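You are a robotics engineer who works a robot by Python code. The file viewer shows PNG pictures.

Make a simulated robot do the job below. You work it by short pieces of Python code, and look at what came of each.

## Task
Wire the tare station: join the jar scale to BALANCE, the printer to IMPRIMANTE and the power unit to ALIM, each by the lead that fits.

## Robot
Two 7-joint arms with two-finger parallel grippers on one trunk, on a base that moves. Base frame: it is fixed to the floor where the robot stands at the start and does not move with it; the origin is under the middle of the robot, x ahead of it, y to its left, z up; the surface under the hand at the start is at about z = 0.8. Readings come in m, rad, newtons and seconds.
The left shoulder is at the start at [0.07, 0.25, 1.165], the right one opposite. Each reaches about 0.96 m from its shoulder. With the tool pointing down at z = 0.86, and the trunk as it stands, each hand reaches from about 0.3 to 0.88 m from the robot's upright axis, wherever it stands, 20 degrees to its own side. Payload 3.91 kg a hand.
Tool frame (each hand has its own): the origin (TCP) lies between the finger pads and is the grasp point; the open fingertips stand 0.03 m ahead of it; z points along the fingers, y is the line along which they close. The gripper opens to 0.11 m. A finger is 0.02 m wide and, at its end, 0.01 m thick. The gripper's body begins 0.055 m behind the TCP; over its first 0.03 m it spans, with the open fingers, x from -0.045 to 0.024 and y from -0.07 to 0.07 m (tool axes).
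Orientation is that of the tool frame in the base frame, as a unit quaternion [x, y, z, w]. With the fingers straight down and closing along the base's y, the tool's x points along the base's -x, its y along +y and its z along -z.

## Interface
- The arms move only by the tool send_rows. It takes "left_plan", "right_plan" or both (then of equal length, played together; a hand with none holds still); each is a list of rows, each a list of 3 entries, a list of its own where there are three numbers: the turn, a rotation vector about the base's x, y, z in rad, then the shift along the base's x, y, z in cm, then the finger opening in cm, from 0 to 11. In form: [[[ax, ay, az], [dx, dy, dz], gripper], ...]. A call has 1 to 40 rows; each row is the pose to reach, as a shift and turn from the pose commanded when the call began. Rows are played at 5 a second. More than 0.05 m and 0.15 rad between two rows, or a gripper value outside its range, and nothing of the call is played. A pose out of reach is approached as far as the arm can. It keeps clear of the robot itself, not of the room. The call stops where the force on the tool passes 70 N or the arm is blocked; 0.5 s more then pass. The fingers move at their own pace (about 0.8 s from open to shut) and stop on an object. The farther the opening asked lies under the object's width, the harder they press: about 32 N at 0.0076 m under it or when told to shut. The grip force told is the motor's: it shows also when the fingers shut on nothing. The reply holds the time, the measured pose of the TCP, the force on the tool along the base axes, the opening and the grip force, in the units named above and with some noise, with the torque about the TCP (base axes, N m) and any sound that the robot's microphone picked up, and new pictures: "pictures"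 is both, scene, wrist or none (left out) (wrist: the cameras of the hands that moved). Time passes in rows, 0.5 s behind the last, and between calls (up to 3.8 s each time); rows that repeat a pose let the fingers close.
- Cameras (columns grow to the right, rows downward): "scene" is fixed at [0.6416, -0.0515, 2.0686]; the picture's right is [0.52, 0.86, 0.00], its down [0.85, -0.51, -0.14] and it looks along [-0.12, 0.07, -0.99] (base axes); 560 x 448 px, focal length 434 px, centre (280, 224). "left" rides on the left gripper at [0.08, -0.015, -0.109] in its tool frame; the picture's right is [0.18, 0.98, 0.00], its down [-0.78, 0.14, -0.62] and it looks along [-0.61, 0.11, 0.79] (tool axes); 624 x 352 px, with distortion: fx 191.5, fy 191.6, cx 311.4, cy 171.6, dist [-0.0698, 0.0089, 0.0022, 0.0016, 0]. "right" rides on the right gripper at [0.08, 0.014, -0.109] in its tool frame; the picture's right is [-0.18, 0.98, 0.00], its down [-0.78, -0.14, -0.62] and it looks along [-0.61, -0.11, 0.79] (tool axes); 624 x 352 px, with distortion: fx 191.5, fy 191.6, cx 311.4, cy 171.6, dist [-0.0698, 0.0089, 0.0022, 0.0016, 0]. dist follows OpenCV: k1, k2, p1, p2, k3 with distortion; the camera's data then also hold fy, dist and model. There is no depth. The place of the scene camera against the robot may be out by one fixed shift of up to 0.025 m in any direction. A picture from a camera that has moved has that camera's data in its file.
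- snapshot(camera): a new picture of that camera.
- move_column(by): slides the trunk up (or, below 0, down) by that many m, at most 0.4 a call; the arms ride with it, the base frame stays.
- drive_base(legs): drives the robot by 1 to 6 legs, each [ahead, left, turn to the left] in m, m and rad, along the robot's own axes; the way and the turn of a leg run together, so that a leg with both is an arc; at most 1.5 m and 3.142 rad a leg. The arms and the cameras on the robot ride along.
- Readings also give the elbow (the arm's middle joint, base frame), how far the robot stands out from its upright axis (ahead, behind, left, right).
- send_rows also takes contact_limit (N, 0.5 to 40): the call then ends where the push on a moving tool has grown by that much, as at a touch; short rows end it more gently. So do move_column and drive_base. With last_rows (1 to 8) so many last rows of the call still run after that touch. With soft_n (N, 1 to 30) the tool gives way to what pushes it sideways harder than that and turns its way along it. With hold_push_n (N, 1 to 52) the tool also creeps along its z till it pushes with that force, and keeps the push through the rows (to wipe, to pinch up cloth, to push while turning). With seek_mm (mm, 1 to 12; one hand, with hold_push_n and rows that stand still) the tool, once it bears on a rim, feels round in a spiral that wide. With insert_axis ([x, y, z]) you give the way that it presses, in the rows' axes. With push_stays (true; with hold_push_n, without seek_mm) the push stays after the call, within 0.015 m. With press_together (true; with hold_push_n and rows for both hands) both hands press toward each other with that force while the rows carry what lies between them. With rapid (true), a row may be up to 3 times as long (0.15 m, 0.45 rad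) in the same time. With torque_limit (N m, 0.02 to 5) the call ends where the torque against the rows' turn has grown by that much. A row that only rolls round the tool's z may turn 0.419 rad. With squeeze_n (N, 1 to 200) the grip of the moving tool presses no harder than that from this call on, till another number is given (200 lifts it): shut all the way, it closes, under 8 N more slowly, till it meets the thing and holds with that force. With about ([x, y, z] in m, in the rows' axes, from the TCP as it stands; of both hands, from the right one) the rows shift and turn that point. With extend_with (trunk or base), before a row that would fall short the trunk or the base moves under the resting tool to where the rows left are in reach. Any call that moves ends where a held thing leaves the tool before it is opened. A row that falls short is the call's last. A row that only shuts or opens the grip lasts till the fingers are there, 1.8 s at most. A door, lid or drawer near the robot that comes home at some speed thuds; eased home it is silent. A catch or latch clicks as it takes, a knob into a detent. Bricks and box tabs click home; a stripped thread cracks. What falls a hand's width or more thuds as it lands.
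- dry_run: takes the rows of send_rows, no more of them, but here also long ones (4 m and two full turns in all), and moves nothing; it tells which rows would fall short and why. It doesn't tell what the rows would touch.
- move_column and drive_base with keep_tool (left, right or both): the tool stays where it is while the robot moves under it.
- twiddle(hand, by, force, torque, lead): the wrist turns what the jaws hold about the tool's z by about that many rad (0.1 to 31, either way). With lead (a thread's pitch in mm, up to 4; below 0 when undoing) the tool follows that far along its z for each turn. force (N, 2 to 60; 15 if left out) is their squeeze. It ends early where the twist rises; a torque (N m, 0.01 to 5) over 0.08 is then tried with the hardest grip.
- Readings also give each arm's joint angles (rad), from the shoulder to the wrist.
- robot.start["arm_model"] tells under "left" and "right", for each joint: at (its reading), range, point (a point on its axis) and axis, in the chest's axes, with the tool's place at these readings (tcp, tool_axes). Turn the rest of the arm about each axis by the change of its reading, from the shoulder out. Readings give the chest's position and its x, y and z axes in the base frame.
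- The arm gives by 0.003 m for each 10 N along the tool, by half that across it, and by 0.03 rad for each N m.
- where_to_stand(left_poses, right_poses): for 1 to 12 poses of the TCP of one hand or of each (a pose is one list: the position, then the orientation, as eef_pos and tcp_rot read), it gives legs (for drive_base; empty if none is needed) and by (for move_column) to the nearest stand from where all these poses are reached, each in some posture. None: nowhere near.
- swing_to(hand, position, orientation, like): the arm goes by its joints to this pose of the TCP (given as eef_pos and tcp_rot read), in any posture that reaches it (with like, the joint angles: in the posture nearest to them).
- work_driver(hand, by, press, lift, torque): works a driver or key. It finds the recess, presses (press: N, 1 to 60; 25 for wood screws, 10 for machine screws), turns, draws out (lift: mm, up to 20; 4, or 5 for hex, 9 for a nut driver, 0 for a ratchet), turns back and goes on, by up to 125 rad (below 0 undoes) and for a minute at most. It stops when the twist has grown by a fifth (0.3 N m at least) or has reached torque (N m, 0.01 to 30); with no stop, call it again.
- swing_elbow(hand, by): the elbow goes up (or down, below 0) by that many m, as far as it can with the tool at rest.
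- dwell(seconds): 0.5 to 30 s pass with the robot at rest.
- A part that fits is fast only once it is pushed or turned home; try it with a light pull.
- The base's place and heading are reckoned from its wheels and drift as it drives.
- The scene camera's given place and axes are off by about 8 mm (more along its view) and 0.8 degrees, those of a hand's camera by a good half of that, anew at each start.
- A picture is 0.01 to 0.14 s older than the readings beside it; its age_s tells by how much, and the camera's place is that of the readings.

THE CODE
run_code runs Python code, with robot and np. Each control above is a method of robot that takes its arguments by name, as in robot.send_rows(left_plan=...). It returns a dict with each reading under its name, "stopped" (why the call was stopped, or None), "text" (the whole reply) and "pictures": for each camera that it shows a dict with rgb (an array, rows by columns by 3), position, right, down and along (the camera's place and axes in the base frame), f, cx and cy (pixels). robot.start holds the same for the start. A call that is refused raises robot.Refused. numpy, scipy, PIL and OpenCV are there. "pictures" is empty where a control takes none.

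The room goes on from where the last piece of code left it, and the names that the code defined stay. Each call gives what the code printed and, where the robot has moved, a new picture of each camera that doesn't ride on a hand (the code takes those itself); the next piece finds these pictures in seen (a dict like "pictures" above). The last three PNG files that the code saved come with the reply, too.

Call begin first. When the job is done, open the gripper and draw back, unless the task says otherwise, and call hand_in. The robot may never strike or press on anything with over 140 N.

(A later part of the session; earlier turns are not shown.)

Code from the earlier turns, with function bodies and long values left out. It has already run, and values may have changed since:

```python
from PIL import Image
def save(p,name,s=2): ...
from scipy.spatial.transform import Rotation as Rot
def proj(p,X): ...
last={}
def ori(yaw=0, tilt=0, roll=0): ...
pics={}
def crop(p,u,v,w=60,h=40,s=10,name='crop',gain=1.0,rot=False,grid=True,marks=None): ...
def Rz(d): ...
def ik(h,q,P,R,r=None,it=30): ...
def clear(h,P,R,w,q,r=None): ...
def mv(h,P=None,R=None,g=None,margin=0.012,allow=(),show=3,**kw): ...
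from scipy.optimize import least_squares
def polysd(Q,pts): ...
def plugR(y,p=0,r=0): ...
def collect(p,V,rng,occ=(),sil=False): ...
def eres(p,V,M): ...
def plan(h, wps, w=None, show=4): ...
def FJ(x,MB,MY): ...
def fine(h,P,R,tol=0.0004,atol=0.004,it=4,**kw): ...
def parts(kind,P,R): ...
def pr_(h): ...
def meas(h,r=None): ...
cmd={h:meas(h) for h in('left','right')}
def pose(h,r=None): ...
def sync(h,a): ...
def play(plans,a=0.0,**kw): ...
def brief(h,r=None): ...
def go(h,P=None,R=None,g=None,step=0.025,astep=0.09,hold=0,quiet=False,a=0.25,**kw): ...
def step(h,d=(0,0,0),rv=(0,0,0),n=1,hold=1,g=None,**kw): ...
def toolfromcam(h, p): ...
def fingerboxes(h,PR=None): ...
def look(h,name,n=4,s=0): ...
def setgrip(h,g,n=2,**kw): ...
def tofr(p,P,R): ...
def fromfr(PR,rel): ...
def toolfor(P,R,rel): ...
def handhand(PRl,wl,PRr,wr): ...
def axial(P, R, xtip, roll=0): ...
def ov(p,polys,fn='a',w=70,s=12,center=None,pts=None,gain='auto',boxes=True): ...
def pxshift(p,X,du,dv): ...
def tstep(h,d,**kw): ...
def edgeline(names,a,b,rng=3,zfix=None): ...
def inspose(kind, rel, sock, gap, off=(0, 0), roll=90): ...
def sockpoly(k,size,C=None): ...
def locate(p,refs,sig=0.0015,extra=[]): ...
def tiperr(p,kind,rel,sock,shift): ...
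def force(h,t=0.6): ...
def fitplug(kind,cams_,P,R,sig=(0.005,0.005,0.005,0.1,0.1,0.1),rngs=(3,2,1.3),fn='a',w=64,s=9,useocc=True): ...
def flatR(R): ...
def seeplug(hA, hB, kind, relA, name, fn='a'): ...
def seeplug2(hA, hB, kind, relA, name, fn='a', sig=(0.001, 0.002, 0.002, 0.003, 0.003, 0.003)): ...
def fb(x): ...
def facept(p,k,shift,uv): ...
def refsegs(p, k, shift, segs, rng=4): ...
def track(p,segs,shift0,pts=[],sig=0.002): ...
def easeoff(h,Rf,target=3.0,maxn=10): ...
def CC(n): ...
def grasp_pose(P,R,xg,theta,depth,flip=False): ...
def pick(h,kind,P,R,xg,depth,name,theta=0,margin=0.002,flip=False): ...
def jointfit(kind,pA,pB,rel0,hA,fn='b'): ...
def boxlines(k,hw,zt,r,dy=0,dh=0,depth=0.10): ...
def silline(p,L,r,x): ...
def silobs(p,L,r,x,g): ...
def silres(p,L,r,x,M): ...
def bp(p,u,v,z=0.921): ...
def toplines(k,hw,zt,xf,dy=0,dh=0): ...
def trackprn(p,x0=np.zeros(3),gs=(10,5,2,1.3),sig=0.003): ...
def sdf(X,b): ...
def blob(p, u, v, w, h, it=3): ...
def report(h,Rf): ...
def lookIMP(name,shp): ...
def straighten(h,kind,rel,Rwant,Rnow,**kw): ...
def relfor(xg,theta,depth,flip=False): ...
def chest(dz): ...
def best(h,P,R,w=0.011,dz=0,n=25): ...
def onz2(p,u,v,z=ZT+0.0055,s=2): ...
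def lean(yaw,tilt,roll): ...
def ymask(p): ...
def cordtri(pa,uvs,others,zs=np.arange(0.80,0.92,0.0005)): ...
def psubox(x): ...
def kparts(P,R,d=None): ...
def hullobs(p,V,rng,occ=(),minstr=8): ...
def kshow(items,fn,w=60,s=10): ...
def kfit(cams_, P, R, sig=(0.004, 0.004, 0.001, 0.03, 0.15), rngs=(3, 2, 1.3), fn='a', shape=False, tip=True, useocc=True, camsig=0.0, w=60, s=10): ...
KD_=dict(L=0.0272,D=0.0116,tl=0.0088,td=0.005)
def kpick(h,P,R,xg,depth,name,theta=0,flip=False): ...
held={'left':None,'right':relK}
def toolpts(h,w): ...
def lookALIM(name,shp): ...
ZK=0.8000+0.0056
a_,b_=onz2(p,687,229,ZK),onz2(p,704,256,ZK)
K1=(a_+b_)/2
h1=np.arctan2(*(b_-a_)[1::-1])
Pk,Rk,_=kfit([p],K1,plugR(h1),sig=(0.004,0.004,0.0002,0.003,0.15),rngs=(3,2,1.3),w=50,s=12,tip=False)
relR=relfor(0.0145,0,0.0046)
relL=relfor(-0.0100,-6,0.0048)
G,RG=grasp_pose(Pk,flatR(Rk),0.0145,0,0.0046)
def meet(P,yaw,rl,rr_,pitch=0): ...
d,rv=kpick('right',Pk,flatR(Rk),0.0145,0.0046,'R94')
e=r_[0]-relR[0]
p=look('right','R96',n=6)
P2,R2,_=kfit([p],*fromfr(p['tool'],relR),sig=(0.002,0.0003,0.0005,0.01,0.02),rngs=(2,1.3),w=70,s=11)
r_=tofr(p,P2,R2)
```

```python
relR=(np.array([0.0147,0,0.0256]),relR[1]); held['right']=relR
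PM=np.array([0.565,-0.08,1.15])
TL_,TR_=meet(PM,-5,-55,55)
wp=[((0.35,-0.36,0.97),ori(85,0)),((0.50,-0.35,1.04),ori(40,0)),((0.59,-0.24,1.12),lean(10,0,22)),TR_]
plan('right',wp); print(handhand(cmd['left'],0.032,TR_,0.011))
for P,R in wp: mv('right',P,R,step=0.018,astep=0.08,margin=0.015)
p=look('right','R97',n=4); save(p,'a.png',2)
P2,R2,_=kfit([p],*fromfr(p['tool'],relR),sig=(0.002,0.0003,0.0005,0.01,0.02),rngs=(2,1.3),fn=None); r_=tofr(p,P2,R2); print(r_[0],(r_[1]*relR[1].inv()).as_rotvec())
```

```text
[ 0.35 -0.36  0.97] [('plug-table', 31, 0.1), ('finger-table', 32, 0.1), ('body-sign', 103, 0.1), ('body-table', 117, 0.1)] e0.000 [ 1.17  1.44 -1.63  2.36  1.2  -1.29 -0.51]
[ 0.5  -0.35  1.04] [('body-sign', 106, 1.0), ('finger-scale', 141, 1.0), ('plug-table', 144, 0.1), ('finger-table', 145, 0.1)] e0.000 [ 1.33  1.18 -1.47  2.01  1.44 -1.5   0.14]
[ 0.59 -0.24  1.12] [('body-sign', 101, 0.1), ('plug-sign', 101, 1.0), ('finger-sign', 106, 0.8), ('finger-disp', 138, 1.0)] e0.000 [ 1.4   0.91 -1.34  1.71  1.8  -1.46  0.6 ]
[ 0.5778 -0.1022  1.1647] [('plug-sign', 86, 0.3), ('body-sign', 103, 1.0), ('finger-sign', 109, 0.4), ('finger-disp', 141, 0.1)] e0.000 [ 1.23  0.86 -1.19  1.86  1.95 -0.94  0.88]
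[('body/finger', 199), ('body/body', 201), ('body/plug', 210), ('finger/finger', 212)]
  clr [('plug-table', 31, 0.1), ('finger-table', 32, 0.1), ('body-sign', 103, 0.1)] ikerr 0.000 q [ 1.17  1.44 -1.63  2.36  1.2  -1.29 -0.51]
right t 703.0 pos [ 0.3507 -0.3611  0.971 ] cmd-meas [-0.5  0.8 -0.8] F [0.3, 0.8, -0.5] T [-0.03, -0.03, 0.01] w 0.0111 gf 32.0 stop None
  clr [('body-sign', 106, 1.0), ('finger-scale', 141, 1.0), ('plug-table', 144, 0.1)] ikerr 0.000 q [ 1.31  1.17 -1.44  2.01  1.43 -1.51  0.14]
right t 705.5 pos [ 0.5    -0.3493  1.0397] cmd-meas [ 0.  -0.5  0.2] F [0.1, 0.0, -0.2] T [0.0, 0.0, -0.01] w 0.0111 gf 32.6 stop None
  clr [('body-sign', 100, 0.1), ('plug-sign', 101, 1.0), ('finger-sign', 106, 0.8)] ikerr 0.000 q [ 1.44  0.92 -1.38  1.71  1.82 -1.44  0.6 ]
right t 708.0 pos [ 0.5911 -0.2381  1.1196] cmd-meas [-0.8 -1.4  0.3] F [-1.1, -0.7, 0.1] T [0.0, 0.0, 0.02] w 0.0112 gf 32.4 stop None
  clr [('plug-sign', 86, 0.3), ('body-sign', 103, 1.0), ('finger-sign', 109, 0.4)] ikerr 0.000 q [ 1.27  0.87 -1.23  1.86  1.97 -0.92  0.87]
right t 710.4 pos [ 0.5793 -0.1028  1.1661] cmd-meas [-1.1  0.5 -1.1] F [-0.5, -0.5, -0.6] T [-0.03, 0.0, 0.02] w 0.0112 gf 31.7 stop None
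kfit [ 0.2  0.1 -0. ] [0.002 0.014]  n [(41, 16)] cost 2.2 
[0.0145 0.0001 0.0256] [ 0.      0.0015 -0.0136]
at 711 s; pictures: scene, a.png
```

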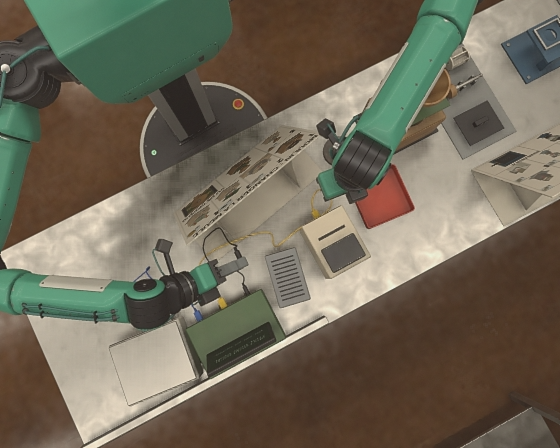

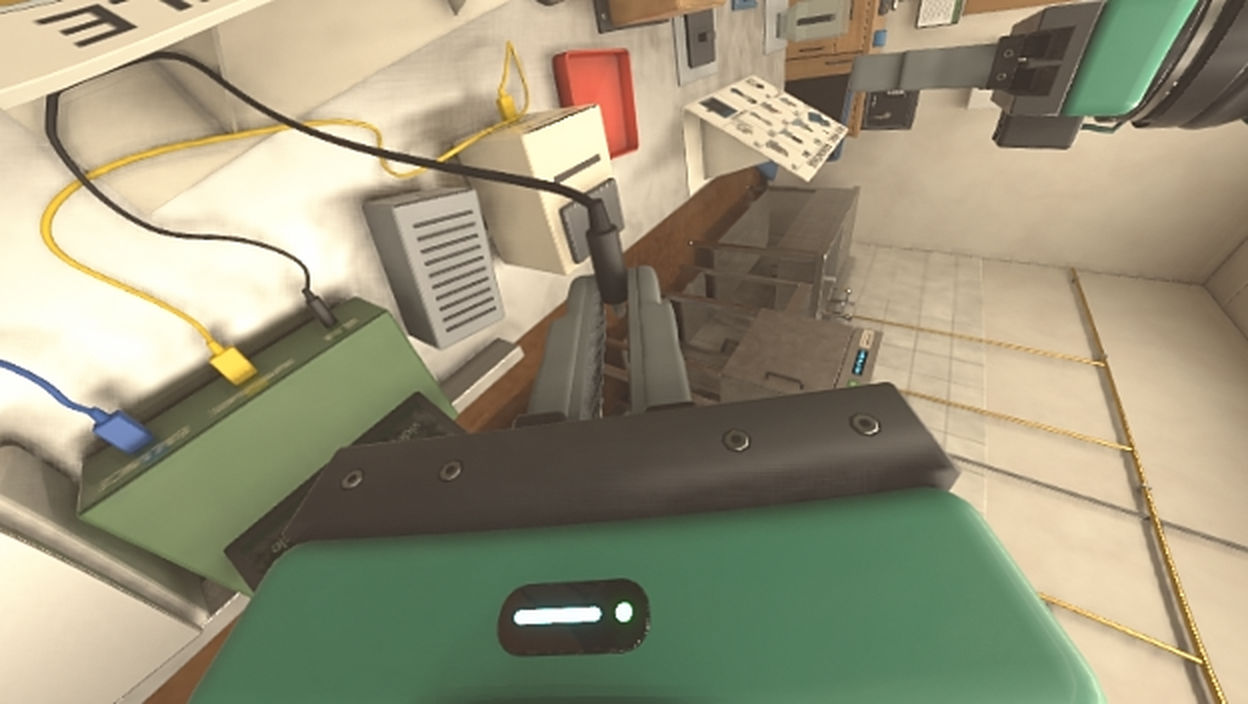

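```python
PL0=TL_[0]+TL_[1].apply([0.003,0,-0.03])
wp=[(TL_[0]+TL_[1].apply([0.003,0,-0.09]),TL_[1]),(PL0,TL_[1])]
plan('left',wp)
p0,r0=cmd['left']
for k in (0.25,0.5,0.75,1): print(handhand((p0+(wp[0][0]-p0)*k,Rot.from_rotvec(k*(wp[0][1]*r0.inv()).as_rotvec())*r0),0.032,cmd['right'],0.011)[:2])
print(handhand(wp[1],0.032,cmd['right'],0.011))
for P,R in wp: mv('left',P,R,step=0.018,astep=0.09,a=0.1)
def kseeL(name,fn='a'):
    p=look('left',name,n=6); sh_=p['tool'][0]-cmd['left'][0]
    p['occ']=p['occ']+fingerboxes('right',(cmd['right'][0]+sh_,cmd['right'][1]))
    Pp,Rp=fromfr(cmd['right'],relR); Rp=Rp*Rot.from_euler('x',-110,degrees=True)
    P2,R2,_=kfit([p],Pp+sh_,Rp,sig=(0.002,0.002,0.0015,0.02,0.02),rngs=(3,2,1.3),fn=None,tip=False)
    ov(p,kparts(P2,R2)[:2]+p['occ'][4::2],fn,w=70,s=12)
    r_=tofr(p,P2,R2); print('plug in left',r_[0],'want',relL[0],(r_[1]*relL[1].inv()).as_rotvec().round(3)); return r_
r_=kseeL('L98'); save(pics['L98c'],'b.png',2)
```

```text
[0.5723 0.0138 1.2159] [('finger-sign', 159, 1.0), ('upper-funnel', 165, 1.0), ('fore-funnel', 179, 1.0), ('body-sign', 181, 1.0)] e0.000 [ 1.55  0.64 -1.46  1.69 -0.85  0.99 -2.42]
[ 0.5618 -0.0343  1.1817] [('finger-sign', 123, 1.0), ('body-sign', 145, 1.0), ('upper-funnel', 155, 1.0), ('fore-funnel', 169, 1.0)] e0.000 [ 1.52  0.55 -1.51  1.69 -0.92  0.89 -2.39]
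[('finger/finger', 168), ('finger/plug', 176)]
[('finger/finger', 128), ('finger/plug', 138)]
[('finger/finger', 94), ('finger/plug', 106)]
[('finger/finger', 68), ('finger/plug', 80)]
[('finger/finger', 13), ('finger/plug', 24), ('finger/body', 64), ('body/body', 73)]
  clr [('finger-sign', 159, 1.0), ('upper-funnel', 165, 1.0), ('fore-funnel', 179, 1.0)] ikerr 0.000 q [ 1.55  0.64 -1.46  1.69 -0.85  0.99 -2.42]
left t 713.6 pos [0.5728 0.0152 1.2146] cmd-meas [-0.5 -1.2  1.2] F [0.4, 0.3, 0.4] T [0.03, -0.01, -0.04] w 0.0318 gf 0.1 stop None
  clr [('finger-sign', 122, 1.0), ('body-sign', 145, 1.0), ('upper-funnel', 158, 1.0)] ikerr 0.000 q [ 1.51  0.55 -1.51  1.7  -0.92  0.88 -2.39]
left t 715.0 pos [ 0.5622 -0.0339  1.1802] cmd-meas [-0.4 -0.4  1.3] F [-0.7, 0.1, 0.0] T [0.0, 0.0, -0.03] w 0.0318 gf 0.1 stop None
kfit [ 1.  -1.3  0.1] [0.    0.001]  n [(21, 0)] cost 0.5 
plug in left [-0.0146 -0.0018  0.0537] want [-0.0099  0.      0.0242] [-0.002 -0.007  0.004]
at 715 s; pictures: scene, a.png, b.png
```

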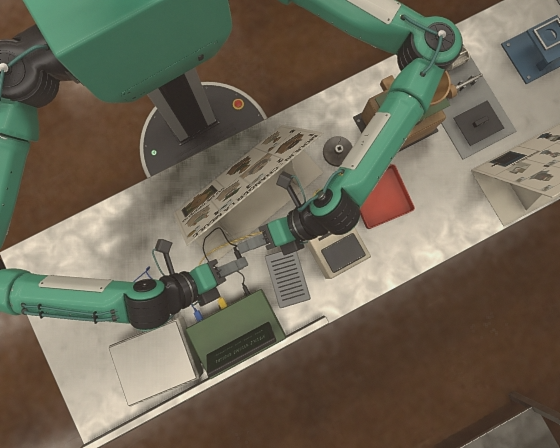

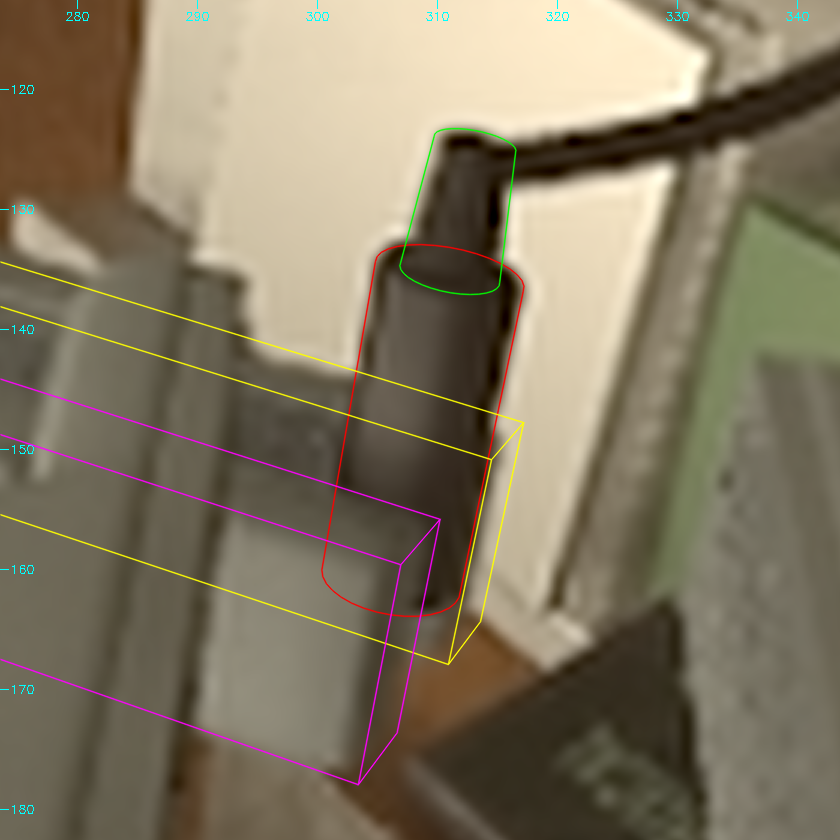

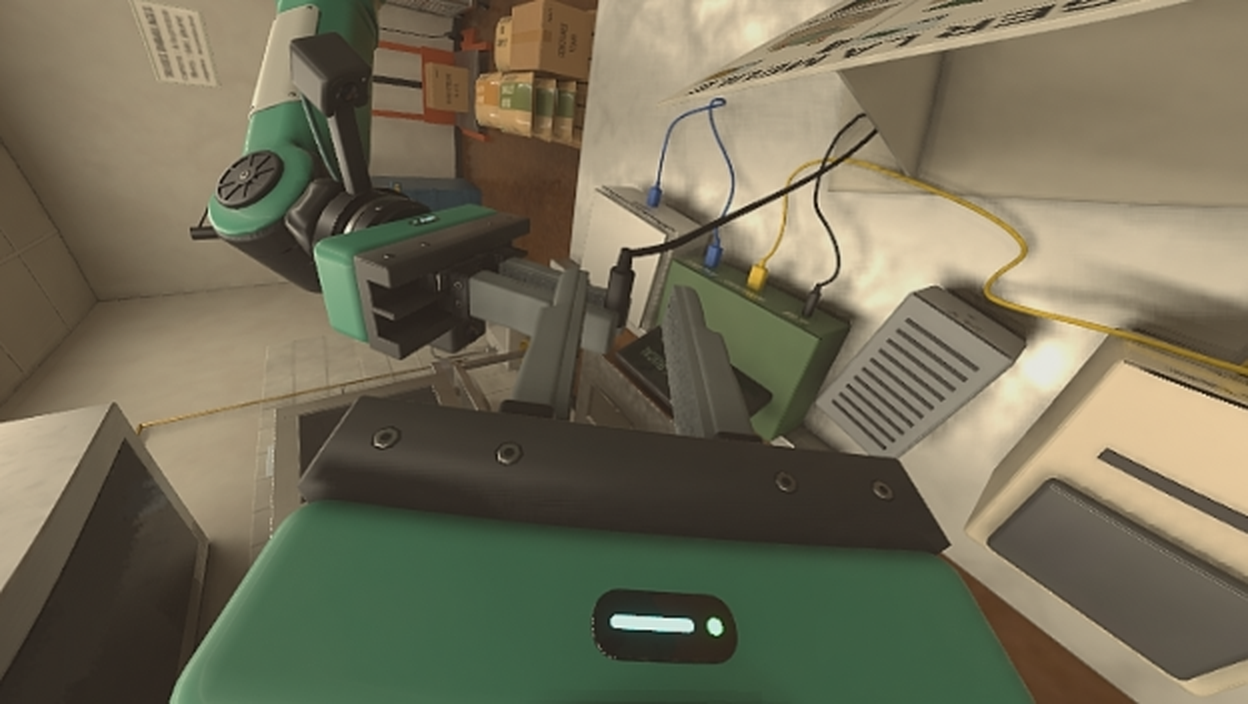

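```python
tstep('left',[-0.0030,-0.0018,0.020],n=5,contact_limit=3); brief('left')
r_=kseeL('L99',fn=None)
e=r_[0]-relL[0]
tstep('left',[e[0]+0.0005,e[1],e[2]],n=4,contact_limit=3); brief('left')
r_=kseeL('L100')
p=look('right','R100',n=6); sh_=p['tool'][0]-cmd['right'][0]
ov(p,kparts(*fromfr(p['tool'],relR))[:2]+fingerboxes('left',(cmd['left'][0]+sh_,cmd['left'][1]))[::2],'b',w=100,s=9)
```

```text
left t 717.0 pos [ 0.5606 -0.0504  1.1712] cmd-meas [ 0.5 -1.5  0.2] F [0.5, 0.8, 1.1] T [-0.01, 0.0, 0.0] w 0.0318 gf 0.2 stop None
kfit [ 1.7 -2.   0.2] [0.    0.001]  n [(20, 0)] cost 1.0 
plug in left [-0.0121 -0.0007  0.0336] want [-0.0099  0.      0.0242] [-0.001 -0.007  0.004]
left t 719.1 pos [ 0.5582 -0.0596  1.1651] cmd-meas [ 2.9 -0.5  1.4] F [-0.6, 0.4, 0.0] T [-0.03, -0.01, 0.0] w 0.0318 gf 0.1 stop None
kfit [ 0.8 -1.5  0. ] [-0.     0.001]  n [(21, 0)] cost 0.8 
plug in left [-0.0096  0.0005  0.0244] want [-0.0099  0.      0.0242] [-0.002 -0.006  0.003]
at 720 s; pictures: scene, a.png, b.png
```

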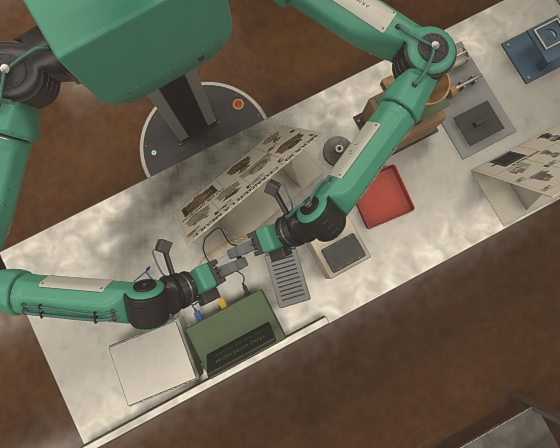

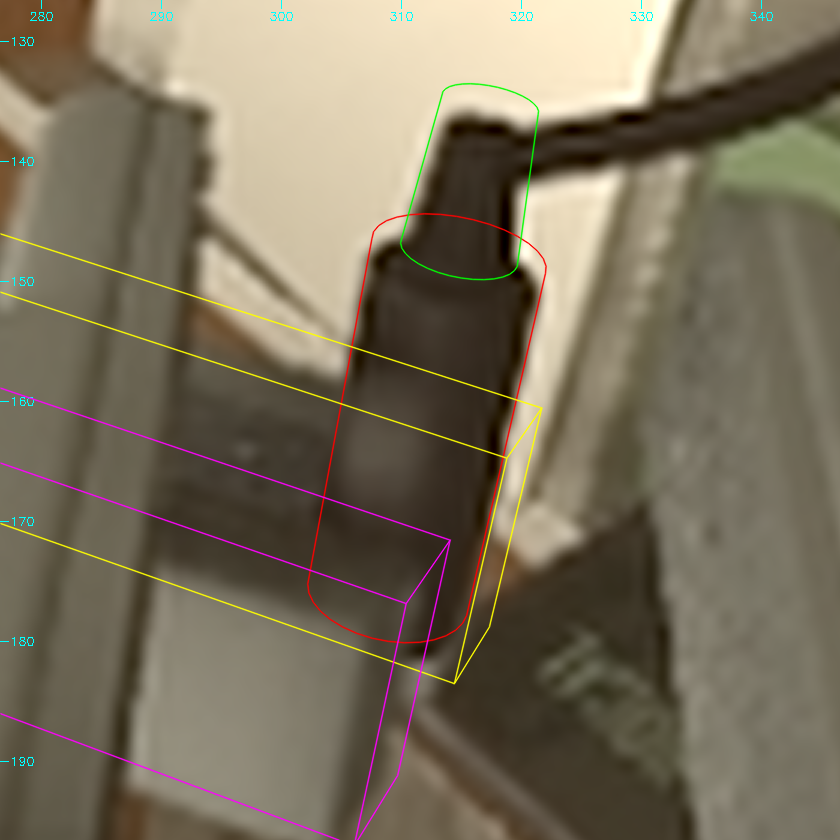

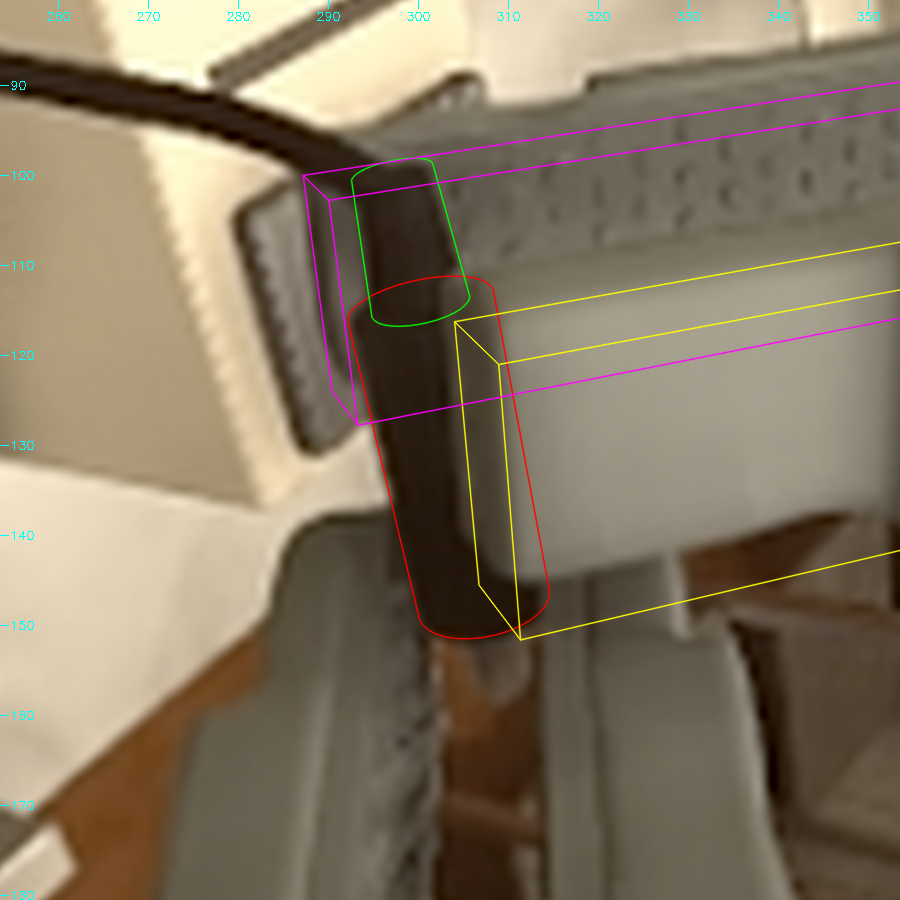

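```python
def kparts(P,R,d=None):
    d=d or KD_; L=d['L']
    def cy(x0,x1,a,b=None):
        b=b or a; return np.array([[x,dd/2*np.cos(t),dd/2*np.sin(t)] for x,dd in((x0,a),(x1,b)) for t in np.linspace(0,2*np.pi,32,endpoint=False)])
    return [P+R.apply(v) for v in (cy(-L/2,L/2,d['D']),cy(-L/2-0.0102,-L/2,0.0047,0.0068),cy(L/2,L/2+d['tl'],d['td']))]
def kobs(p,pa,g,use=(0,1,2)):
    oc=[proj(p,f_) for f_ in p.get('occ',[])]
    return {k:hullobs(p,pa[k],g if k!=2 else min(g,1.6),oc+[proj(p,pa[j]) for j in range(3) if j!=k]) for k in use}
def kres(p,pa,O): return np.concatenate([np.zeros(0)]+[polysd(proj(p,pa[k]),o) for k,o in O.items() if len(o)])/0.4
def kfit1(p,P,R,sig,rngs=(4,3,2,1.3),use=(0,1)):
    sg=np.array(sig); x=np.zeros(5); geo=lambda x:(P+R.apply(x[:3]*sg[:3]),R*Rot.from_rotvec([0,x[3]*sg[3],x[4]*sg[4]]))
    for g in rngs:
        O=kobs(p,kparts(*geo(x)),g,use)
        def fun(x):
            e=kres(p,kparts(*geo(x)),O); return np.r_[0.5*np.sign(e)*np.sqrt(np.log1p(e*e)),x]
        s_=least_squares(fun,x,jac='3-point'); x=s_.x
    print('kfit1',(x*sg*1000)[:3].round(1),(x*sg)[3:].round(3),{k:len(o) for k,o in O.items()},round(s_.cost,1)); return (*geo(x),O)
def kseeL(name,guess,fn='a',new=True):
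    p=look('left',name,n=6) if new else pics[name+'c']
    P2,R2,O=kfit1(p,*fromfr(p['tool'],(np.array(guess),relL[1])),sig=(0.002,0.002,0.0008,0.01,0.01))
    if fn: kshow([(p,kparts(P2,R2)[:2],np.vstack(list(O.values())))],fn,w=70,s=11)
    r_=tofr(p,P2,R2); print('plug in left',r_[0],'want',relL[0],(r_[1]*relL[1].inv()).as_rotvec().round(3)); return r_
r_=kseeL('L100',[-0.0115,0,0.0244],fn=None,new=False)
e=r_[0]-relL[0]
tstep('left',[e[0],e[1],0],n=2,contact_limit=3); brief('left')
r_=kseeL('L101',relL[0])
p=look('right','R101',n=6); crop(p,305,125,100,100,9,'b',gain='auto')
```

```text
kfit1 [-0.4  0.5  0.1] [-0.001  0.002] {0: 21, 1: 22} 1.8
plug in left [-0.0111  0.0005  0.0244] want [-0.0099  0.      0.0242] [ 0.    -0.001 -0.002]
left t 721.1 pos [ 0.5606 -0.0598  1.165 ] cmd-meas [ 1.7 -0.2  1. ] F [0.4, 0.0, 0.6] T [0.0, 0.01, 0.02] w 0.0318 gf 0.0 stop None
kfit1 [-0.5 -0.2  0. ] [0. 0.] {0: 63, 1: 22} 5.7
plug in left [-0.0095 -0.0002  0.0242] want [-0.0099  0.      0.0242] [ 0.  0. -0.]
at 722 s; pictures: scene, a.png, b.png
```

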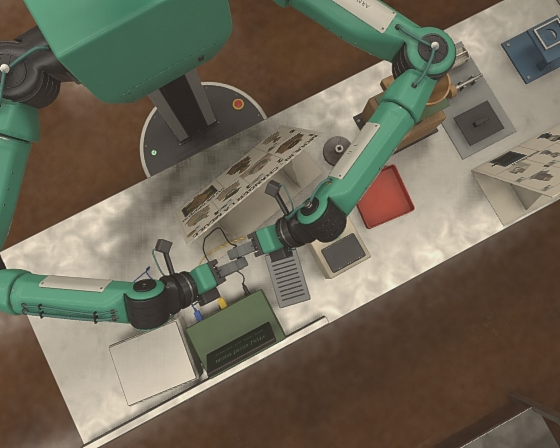

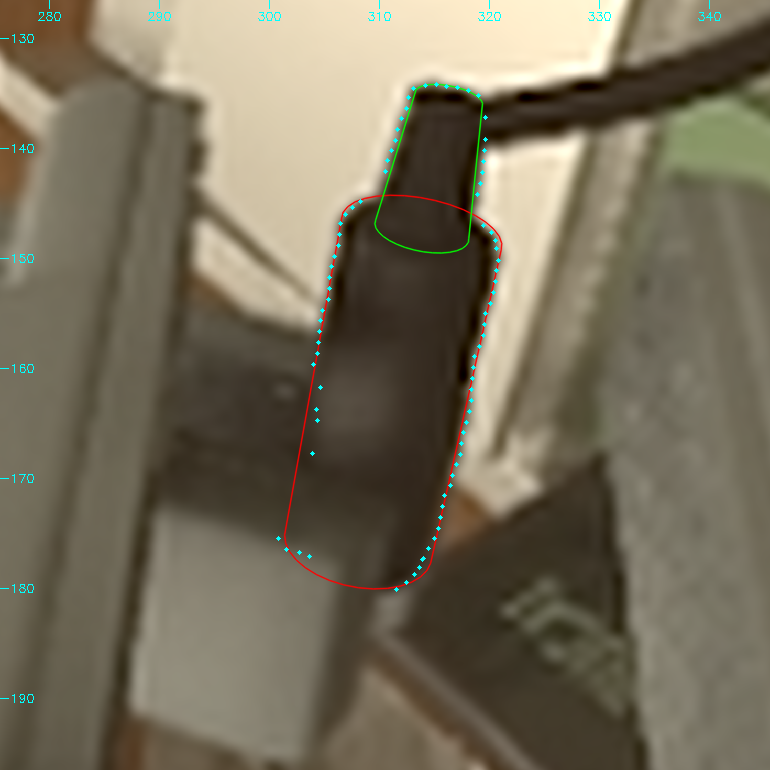

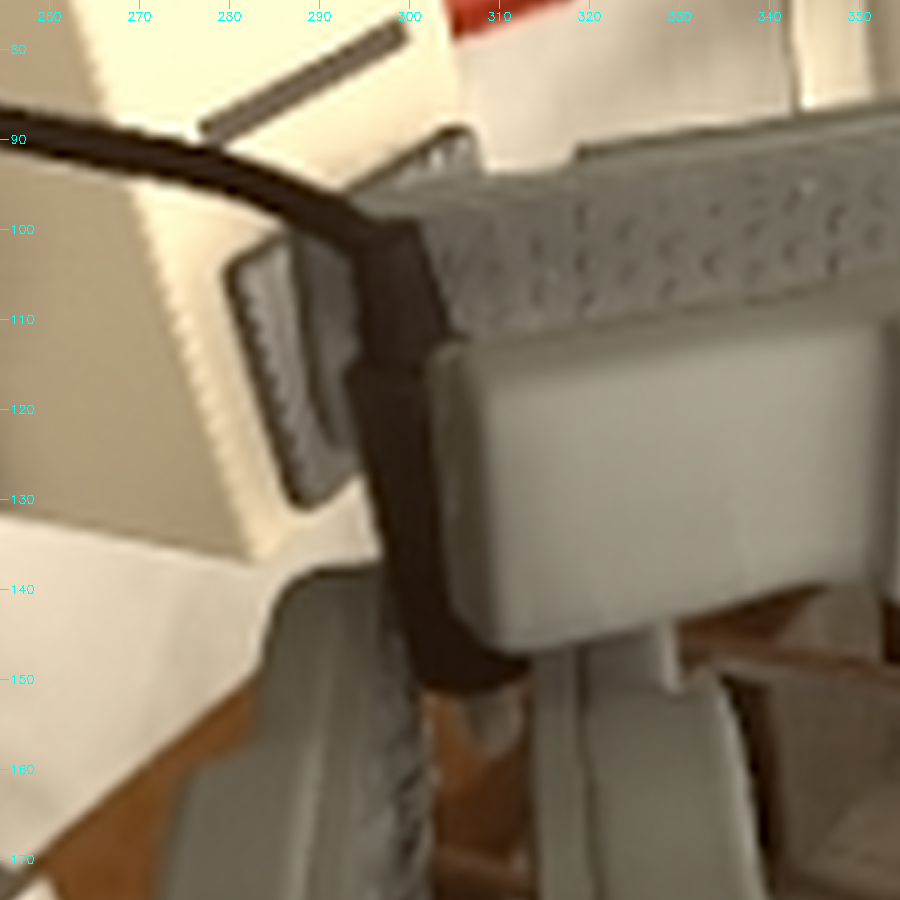

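```python
setgrip('left',1.7,3); brief('left'); setgrip('left',0,4); brief('left'); brief('right')
if 0.0102<last['left_width']<0.0118 and np.linalg.norm(last['left_wrist_force'])<8:
    setgrip('right',2.6,4); held['right']=None; brief('left'); brief('right')
    r_=kseeL('L102',relL[0])
```

```text
left t 723.1 pos [ 0.5607 -0.0598  1.1652] cmd-meas [ 1.6 -0.2  0.8] F [-0.1, -0.5, 0.4] T [-0.01, 0.03, 0.01] w 0.0172 gf 0.0 stop None
left t 724.3 pos [ 0.5607 -0.0597  1.1654] cmd-meas [ 1.6 -0.3  0.6] F [0.2, 0.8, 0.3] T [-0.01, -0.02, -0.02] w 0.0105 gf 32.1 stop None
right t 724.3 pos [ 0.5796 -0.1031  1.1659] cmd-meas [-1.4  0.8 -0.9] F [0.4, 0.2, -0.4] T [0.0, 0.02, 0.01] w 0.0111 gf 32.4 stop None
left t 725.5 pos [ 0.5608 -0.0598  1.1654] cmd-meas [ 1.5 -0.2  0.6] F [-0.1, -0.9, 0.2] T [-0.01, 0.01, 0.0] w 0.0105 gf 32.3 stop None
right t 725.5 pos [ 0.5796 -0.103   1.166 ] cmd-meas [-1.4  0.7 -1. ] F [-0.4, 0.5, -0.1] T [0.0, -0.01, -0.01] w 0.0256 gf 0.1 stop None
kfit1 [-0.4 -0.6 -0.1] [ 0.001 -0.006] {0: 20, 1: 22} 2.2
plug in left [-0.0095 -0.0006  0.0243] want [-0.0099  0.      0.0242] [-0.001  0.001  0.006]
at 726 s; pictures: scene, a.png
```

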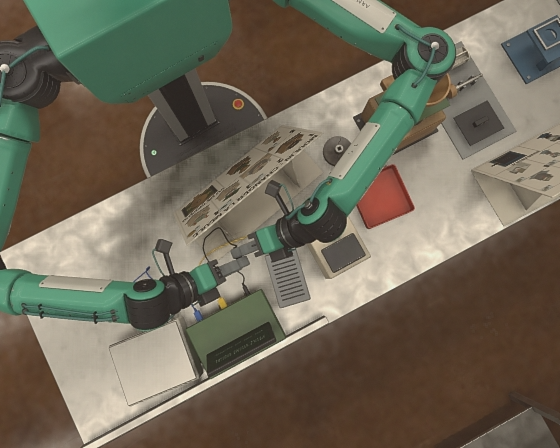

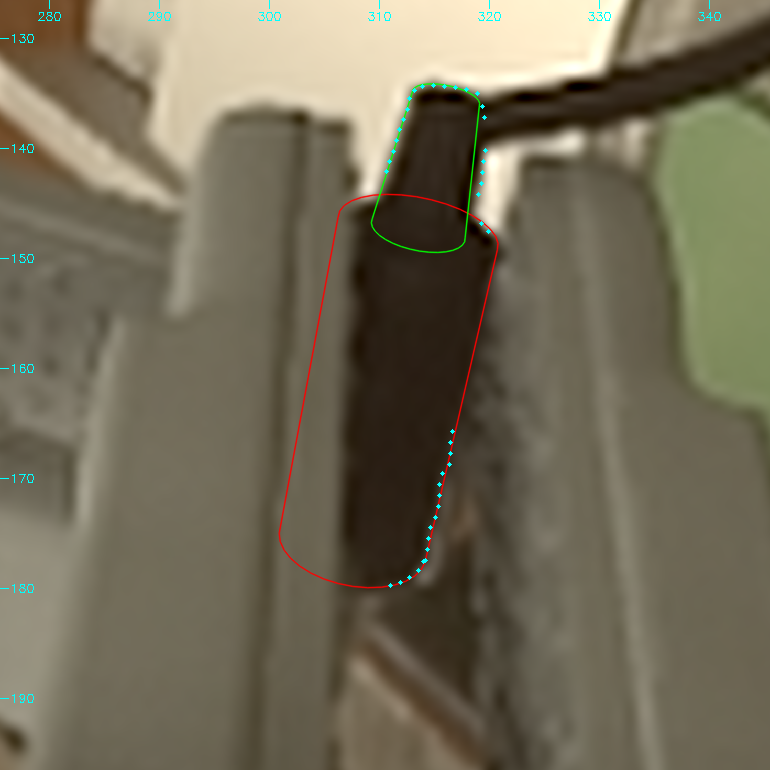

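```python
Pr,Rr=cmd['right']
mv('right',Pr+Rr.apply([-0.003,0,-0.022]),Rr,step=0.006,a=0.0)
pl=look('left','L103',n=8); prr=look('right','R103',n=8)
def kjoint(pA,pB,rel0,hA,fn='a'):
    w=last[hA+'_width']/2+0.001
    FB=[np.array([[x_,s_*y_,z_] for x_ in(-0.0097,0.0097) for y_ in (w,w+0.0088) for z_ in (-0.02,0.030)]) for s_ in(-1,1)]
    sg=np.array([0.002,0.0004,0.002,0.0015,0.0015,0.0015,0.03,0.004]); x=np.zeros(8)
    def geo(x):
        x=x*sg; rel=(rel0[0]+x[:3],Rot.from_rotvec([0,x[6],x[7]])*rel0[1]); TA=pA['tool']; TB=(TA[0]+x[3:6],TA[1])
        return rel,kparts(*fromfr(TA,rel)),kparts(*fromfr(TB,rel)),[TB[0]+TB[1].apply(f_) for f_ in FB]
    oB=list(pB['occ'])
    for g in (3.5,2.5,1.5,1.2):
        rel,a,b,fb_=geo(x); near=int(np.argmin([np.linalg.norm(f_.mean(0)-pB['position']) for f_ in fb_]))
        OA=kobs(pA,a,g); pB['occ']=oB+[fb_[near]]; OB=kobs(pB,b,g); pB['occ']=oB
        MF=[collect(pB,f_,g,([proj(pB,q) for q in b] if i!=near else [])+[proj(pB,o) for o in oB],sil=True) for i,f_ in enumerate(fb_)]
        def fun(x):
            rel,a,b,fb_=geo(x); e=np.concatenate([kres(pA,a,OA),kres(pB,b,OB)]+[eres(pB,f_,M)/0.5 for f_,M in zip(fb_,MF)])
            return np.r_[0.5*np.sign(e)*np.sqrt(np.log1p(e*e)),x]
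        x=least_squares(fun,x,jac='3-point').x
    rel,a,b,fb_=geo(x); print('joint',(x*sg*1000)[:6].round(1),(x*sg)[6:].round(3),rel[0])
    Image.fromarray(np.hstack([ov(pA,a,None,w=70,s=11,boxes=False),ov(pB,b+fb_,None,w=70,s=11)])).save(fn+'.png')
    return rel
relK2=kjoint(pl,prr,(np.array([-0.0096,0,0.0243]),relL[1]),'left')
```

```text
clr [('body-sign', 110, 0.5), ('finger-sign', 127, 0.5), ('cam-sign', 158, 0.5)] ikerr 0.000 q [ 1.28  0.9  -1.21  1.85  2.01 -0.96  0.85]
right t 727.8 pos [ 0.5792 -0.1203  1.178 ] cmd-meas [ 0.4 -0.2 -0.3] F [-0.3, 0.1, -0.6] T [0.04, -0.03, -0.01] w 0.0256 gf 0.1 stop None
joint [ 2.3 -0.1  1.1  0.3  0.9  0.2] [-0.024  0.001] [-0.0073 -0.0001  0.0254]
at 729 s; pictures: scene, a.png
```

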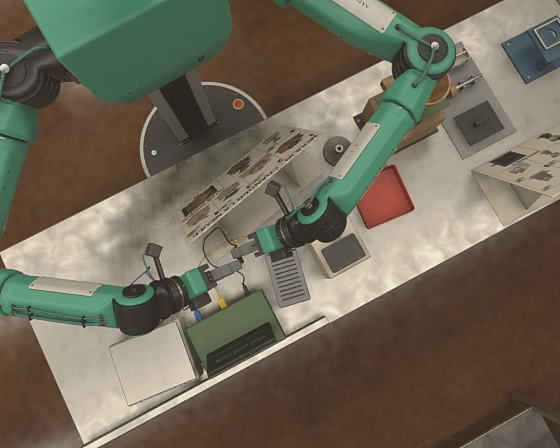

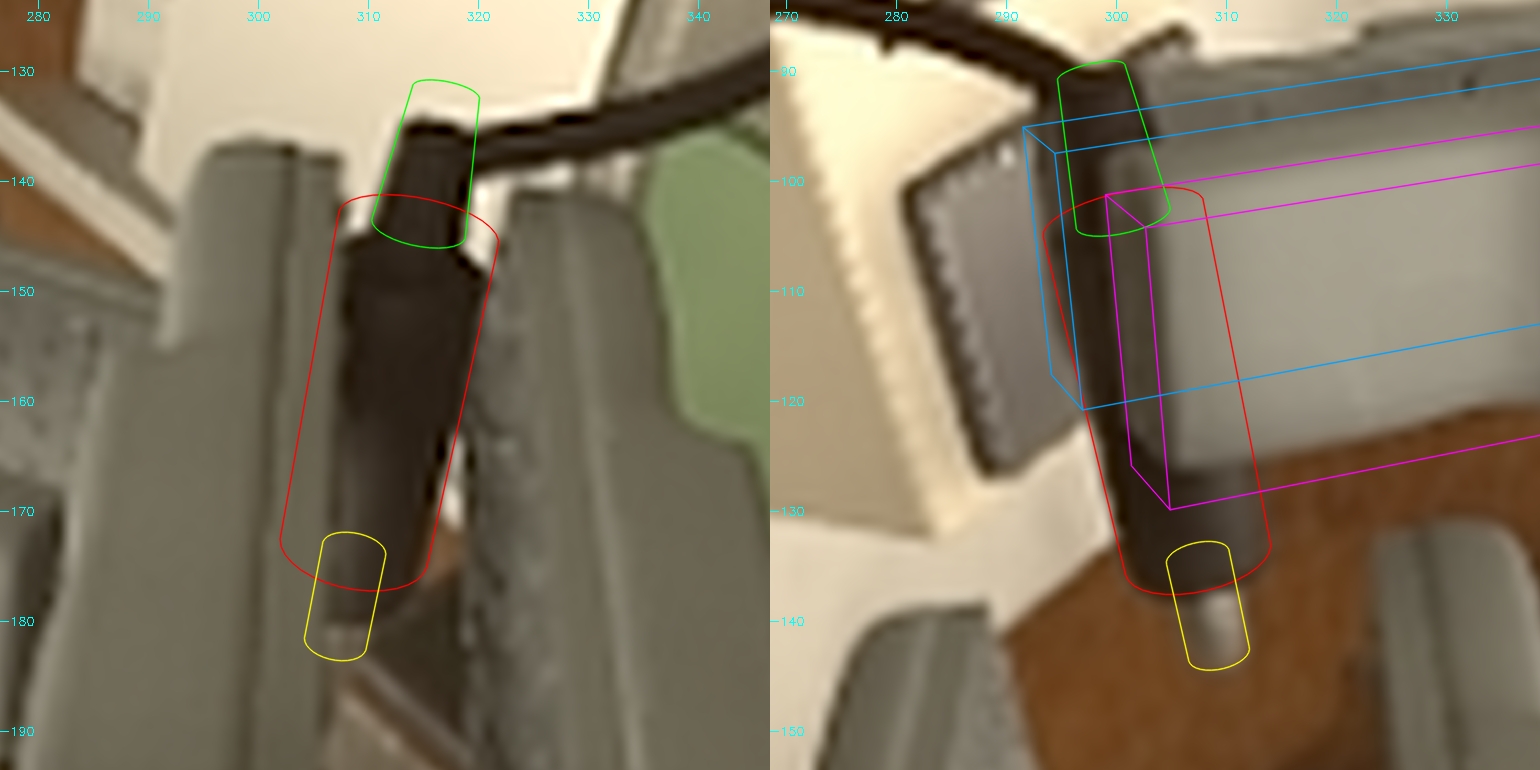

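```python
rel0=(np.array([-0.0096,0,0.0243]),relL[1])
pl2=dict(pl); sh0=pl['tool'][1].apply([0.0030,0,0.001])
def kjoint(pA,pB,rel0,hA,sh0,fn='a'):
    w=last[hA+'_width']/2+0.001
    FB=[np.array([[x_,s_*y_,z_] for x_ in(-0.0097,0.0097) for y_ in (w,w+0.0088) for z_ in (-0.02,0.030)]) for s_ in(-1,1)]
    sg=np.array([0.002,0.0004,0.002,0.0015,0.0015,0.0015,0.03,0.004]); x=np.zeros(8)
    def geo(x):
        x=x*sg; rel=(rel0[0]+x[:3],Rot.from_rotvec([0,x[6],x[7]])*rel0[1]); TA=pA['tool']; TB=(TA[0]+x[3:6]+sh0,TA[1])
        return rel,kparts(*fromfr(TA,rel)),kparts(*fromfr(TB,rel)),[TB[0]+TB[1].apply(f_) for f_ in FB]
    oB=list(pB['occ'])
    for g in (2,1.5,1.2):
        rel,a,b,fb_=geo(x); near=int(np.argmin([np.linalg.norm(f_.mean(0)-pB['position']) for f_ in fb_]))
        OA=kobs(pA,a,g); pB['occ']=oB+[fb_[near]]; OB=kobs(pB,b,g); pB['occ']=oB
        MF=[collect(pB,f_,g,([proj(pB,q) for q in b] if i!=near else [])+[proj(pB,o) for o in oB],sil=True) for i,f_ in enumerate(fb_)]
        def fun(x):
            rel,a,b,fb_=geo(x); e=np.concatenate([kres(pA,a,OA),kres(pB,b,OB)]+[eres(pB,f_,M)/0.5 for f_,M in zip(fb_,MF)])
            return np.r_[0.5*np.sign(e)*np.sqrt(np.log1p(e*e)),x]
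        x=least_squares(fun,x,jac='3-point').x
    rel,a,b,fb_=geo(x); print('joint',(x*sg*1000)[:6].round(1),(x*sg)[6:].round(3),rel[0])
    Image.fromarray(np.hstack([ov(pA,a,None,w=70,s=11,boxes=False),ov(pB,b+fb_,None,w=70,s=11)])).save(fn+'.png')
    return rel
relK2=kjoint(pl,prr,rel0,'left',sh0)
```

```text
joint [-0.4 -0.2  1.   0.8  1.5  0.8] [-0.021 -0.   ] [-0.01   -0.0002  0.0253]
at 729 s; pictures: a.png
```

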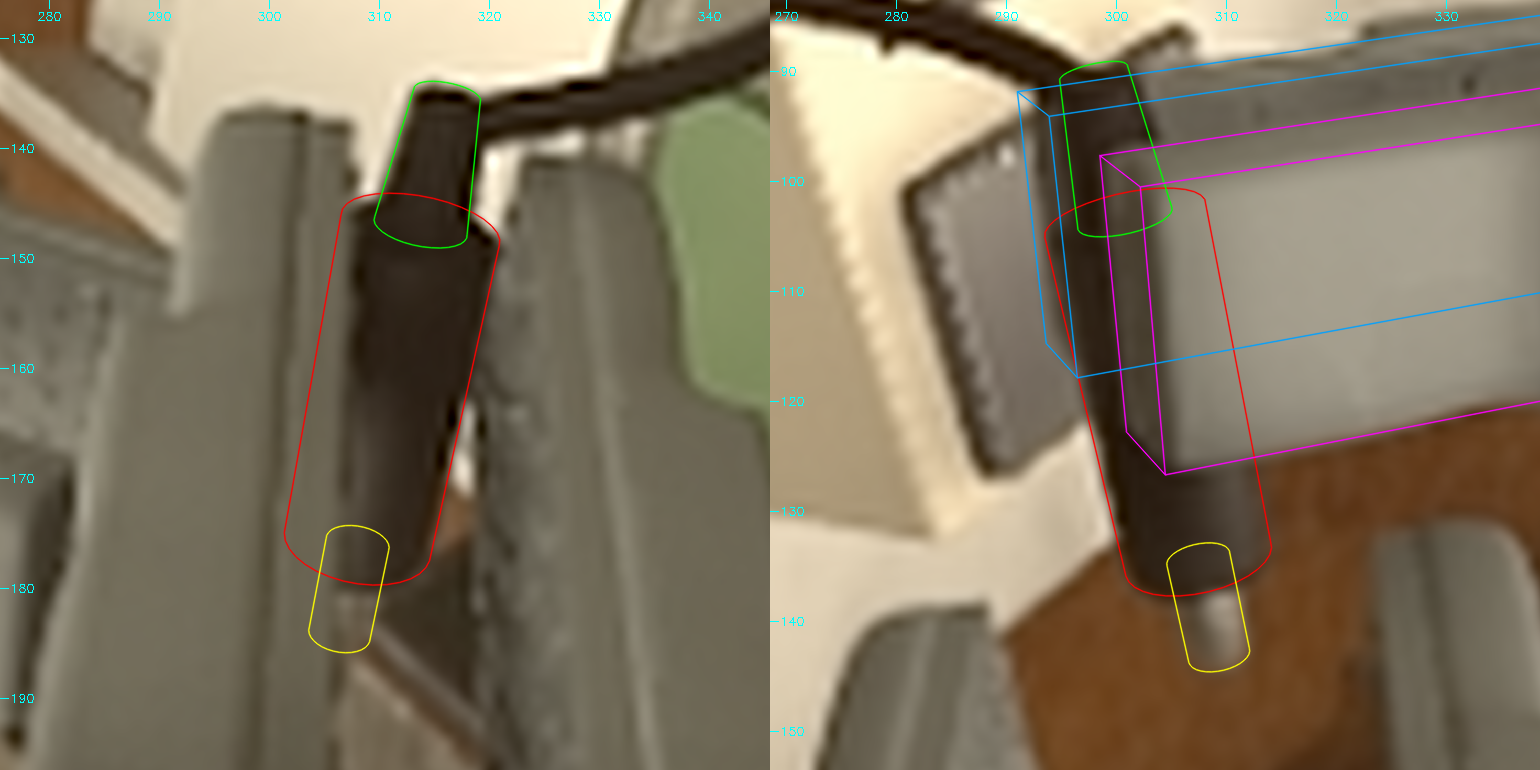

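```python
held['left']=relK2
Pr,Rr=cmd['right']
wpR=[(Pr+Rr.apply([0,0,-0.05]),Rr),((0.55,-0.36,1.2),lean(0,0,20))]
plan('right',wpR)
for P,R in wpR: mv('right',P,R,step=0.025,astep=0.1)
TP=inspose('black',relK2,'psu',0.010,off=(-0.003,0),roll=11); print(TP[0],(Rz(14.9)*TP[1]*ori().inv()).as_euler('ZXY',degrees=True))
wp=[((0.585,-0.02,1.13),lean(-10,-6,-20)),((0.595,0.0,1.05),lean(-14.9,-8,5)),((0.595,0.0,0.97),lean(-14.9,-12,8)),((0.572,0.005,0.935),lean(-14.9,-16,11)),((0.548,0.01,0.91),lean(-14.9,-18,11)),((0.542,0.012,0.885),lean(-14.9,-13,11)),TP,inspose('black',relK2,'psu',-0.009,roll=11)]
plan('left',wp)
```

```text
[ 0.5761 -0.1613  1.2064] [('body-sign', 123, 0.2), ('finger-sign', 132, 0.2), ('cam-sign', 172, 0.2), ('finger-disp', 192, 0.2)] e0.000 [ 1.3   0.98 -1.15  1.85  2.09 -1.04  0.81]
[ 0.55 -0.36  1.2 ] [('finger-sign', 136, 0.2), ('body-sign', 158, 0.1), ('cam-sign', 207, 0.1), ('finger-disp', 211, 0.1)] e0.000 [ 1.49  1.18 -1.24  1.78  1.88 -1.62  0.64]
  clr [('body-sign', 123, 0.2), ('finger-sign', 132, 0.2), ('cam-sign', 172, 0.2)] ikerr 0.000 q [ 1.3   0.98 -1.15  1.85  2.09 -1.04  0.81]
right t 729.8 pos [ 0.5753 -0.1627  1.2056] cmd-meas [0.6 1.  0.6] F [0.5, -0.1, 0.5] T [-0.01, 0.03, 0.0] w 0.0256 gf 0.0 stop None
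  clr [('finger-sign', 135, 0.2), ('body-sign', 158, 0.1), ('cam-sign', 207, 0.1)] ikerr 0.000 q [ 1.48  1.17 -1.23  1.78  1.88 -1.62  0.64]
right t 732.2 pos [ 0.5485 -0.3606  1.2   ] cmd-meas [1.1 0.5 0. ] F [0.7, 0.2, -0.2] T [0.01, -0.01, 0.02] w 0.0256 gf 0.1 stop None
[0.5441 0.0118 0.8655] [-0.004  10.9995  7.1867]
[ 0.585 -0.02   1.13 ] [('finger-sign', 114, 0.1), ('plug-sign', 116, 0.5), ('body-sign', 137, 0.1), ('plug-disp', 164, 1.0)] e0.000 [ 1.73  0.34 -1.78  1.53 -1.11  1.2  -2.26]
[0.595 0.    1.05 ] [('cam-sign', 105, 1.0), ('body-sign', 108, 1.0), ('finger-prn', 118, 1.0), ('finger-sign', 119, 0.2)] e0.000 [ 1.74  0.15 -1.99  1.41 -1.27  1.37 -2.23]
[0.595 0.    0.97 ] [('cam-sign', 54, 1.0), ('plug-psu', 65, 1.0), ('finger-psu', 65, 1.0), ('finger-prn', 67, 1.0)] e0.000 [ 1.62  0.07 -2.06  1.28 -1.29  1.36 -2.26]
[0.572 0.005 0.935] [('plug-psu', 29, 1.0), ('finger-psu', 30, 1.0), ('cam-sign', 35, 1.0), ('finger-prn', 59, 1.0)] e0.000 [ 1.57  0.04 -2.1   1.27 -1.29  1.39 -2.23]
[0.548 0.01  0.91 ] [('plug-psu', 12, 1.0), ('cam-sign', 22, 1.0), ('finger-psu', 27, 0.3), ('body-prn', 50, 1.0)] e0.000 [ 1.53  0.05 -2.12  1.3  -1.3   1.36 -2.2 ]
[0.542 0.012 0.885] [('plug-psu', 12, 0.3), ('cam-sign', 18, 1.0), ('finger-psu', 30, 1.0), ('body-prn', 32, 1.0)] e0.000 [ 1.52  0.06 -2.16  1.36 -1.39  1.26 -2.13]
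[0.5441 0.0118 0.8655] [('plug-psu', 9, 1.0), ('cam-sign', 20, 0.5), ('body-prn', 20, 1.0), ('finger-psu', 25, 1.0)] e0.000 [ 1.51  0.06 -2.2   1.4  -1.49  1.17 -2.06]
[0.5632 0.0098 0.8655] [('plug-psu', -10, 1.0), ('finger-psu', 6, 1.0), ('body-prn', 20, 1.0), ('cam-sign', 30, 0.5)] e0.000 [ 1.5   0.04 -2.19  1.33 -1.47  1.18 -2.12]
at 732 s; pictures: scene
```

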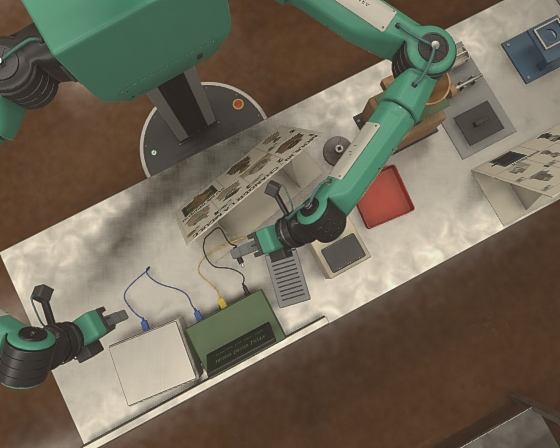

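```python
for P,R in wp[:4]: mv('left',P,R,step=0.012,astep=0.07,margin=0.015)
p=look('left','L104',n=6); save(p,'a.png',2)
```

```text
clr [('finger-sign', 114, 0.1), ('plug-sign', 116, 0.5), ('body-sign', 137, 0.1)] ikerr 0.000 q [ 1.73  0.34 -1.78  1.53 -1.11  1.2  -2.26]
left t 734.4 pos [ 0.5849 -0.0192  1.129 ] cmd-meas [ 0.1 -0.6  0.8] F [-0.2, 0.2, 0.8] T [0.0, -0.02, -0.04] w 0.0105 gf 32.5 stop None
  clr [('cam-sign', 105, 1.0), ('body-sign', 108, 1.0), ('finger-prn', 117, 1.0)] ikerr 0.000 q [ 1.73  0.15 -1.98  1.41 -1.28  1.37 -2.23]
left t 736.3 pos [0.5945 0.0012 1.0487] cmd-meas [ 0.4 -0.9  1. ] F [0.2, 0.6, 0.9] T [0.02, 0.0, 0.01] w 0.0105 gf 31.9 stop None
  clr [('cam-sign', 54, 1.0), ('finger-psu', 65, 1.0), ('plug-psu', 65, 1.0)] ikerr 0.000 q [ 1.6   0.08 -2.05  1.28 -1.31  1.37 -2.26]
left t 738.3 pos [0.5934 0.0019 0.9706] cmd-meas [ 1.2 -1.4 -0.5] F [0.0, -0.6, -0.3] T [0.01, -0.01, -0.01] w 0.0105 gf 31.3 stop None
  clr [('plug-psu', 29, 1.0), ('finger-psu', 30, 1.0), ('cam-sign', 35, 1.0)] ikerr 0.000 q [ 1.56  0.05 -2.1   1.27 -1.3   1.39 -2.23]
left t 739.4 pos [0.5717 0.0043 0.9349] cmd-meas [0.2 0.5 0.1] F [0.1, 0.5, -0.4] T [0.0, -0.01, 0.02] w 0.0105 gf 32.1 stop None
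at 740 s; pictures: scene, a.png
```

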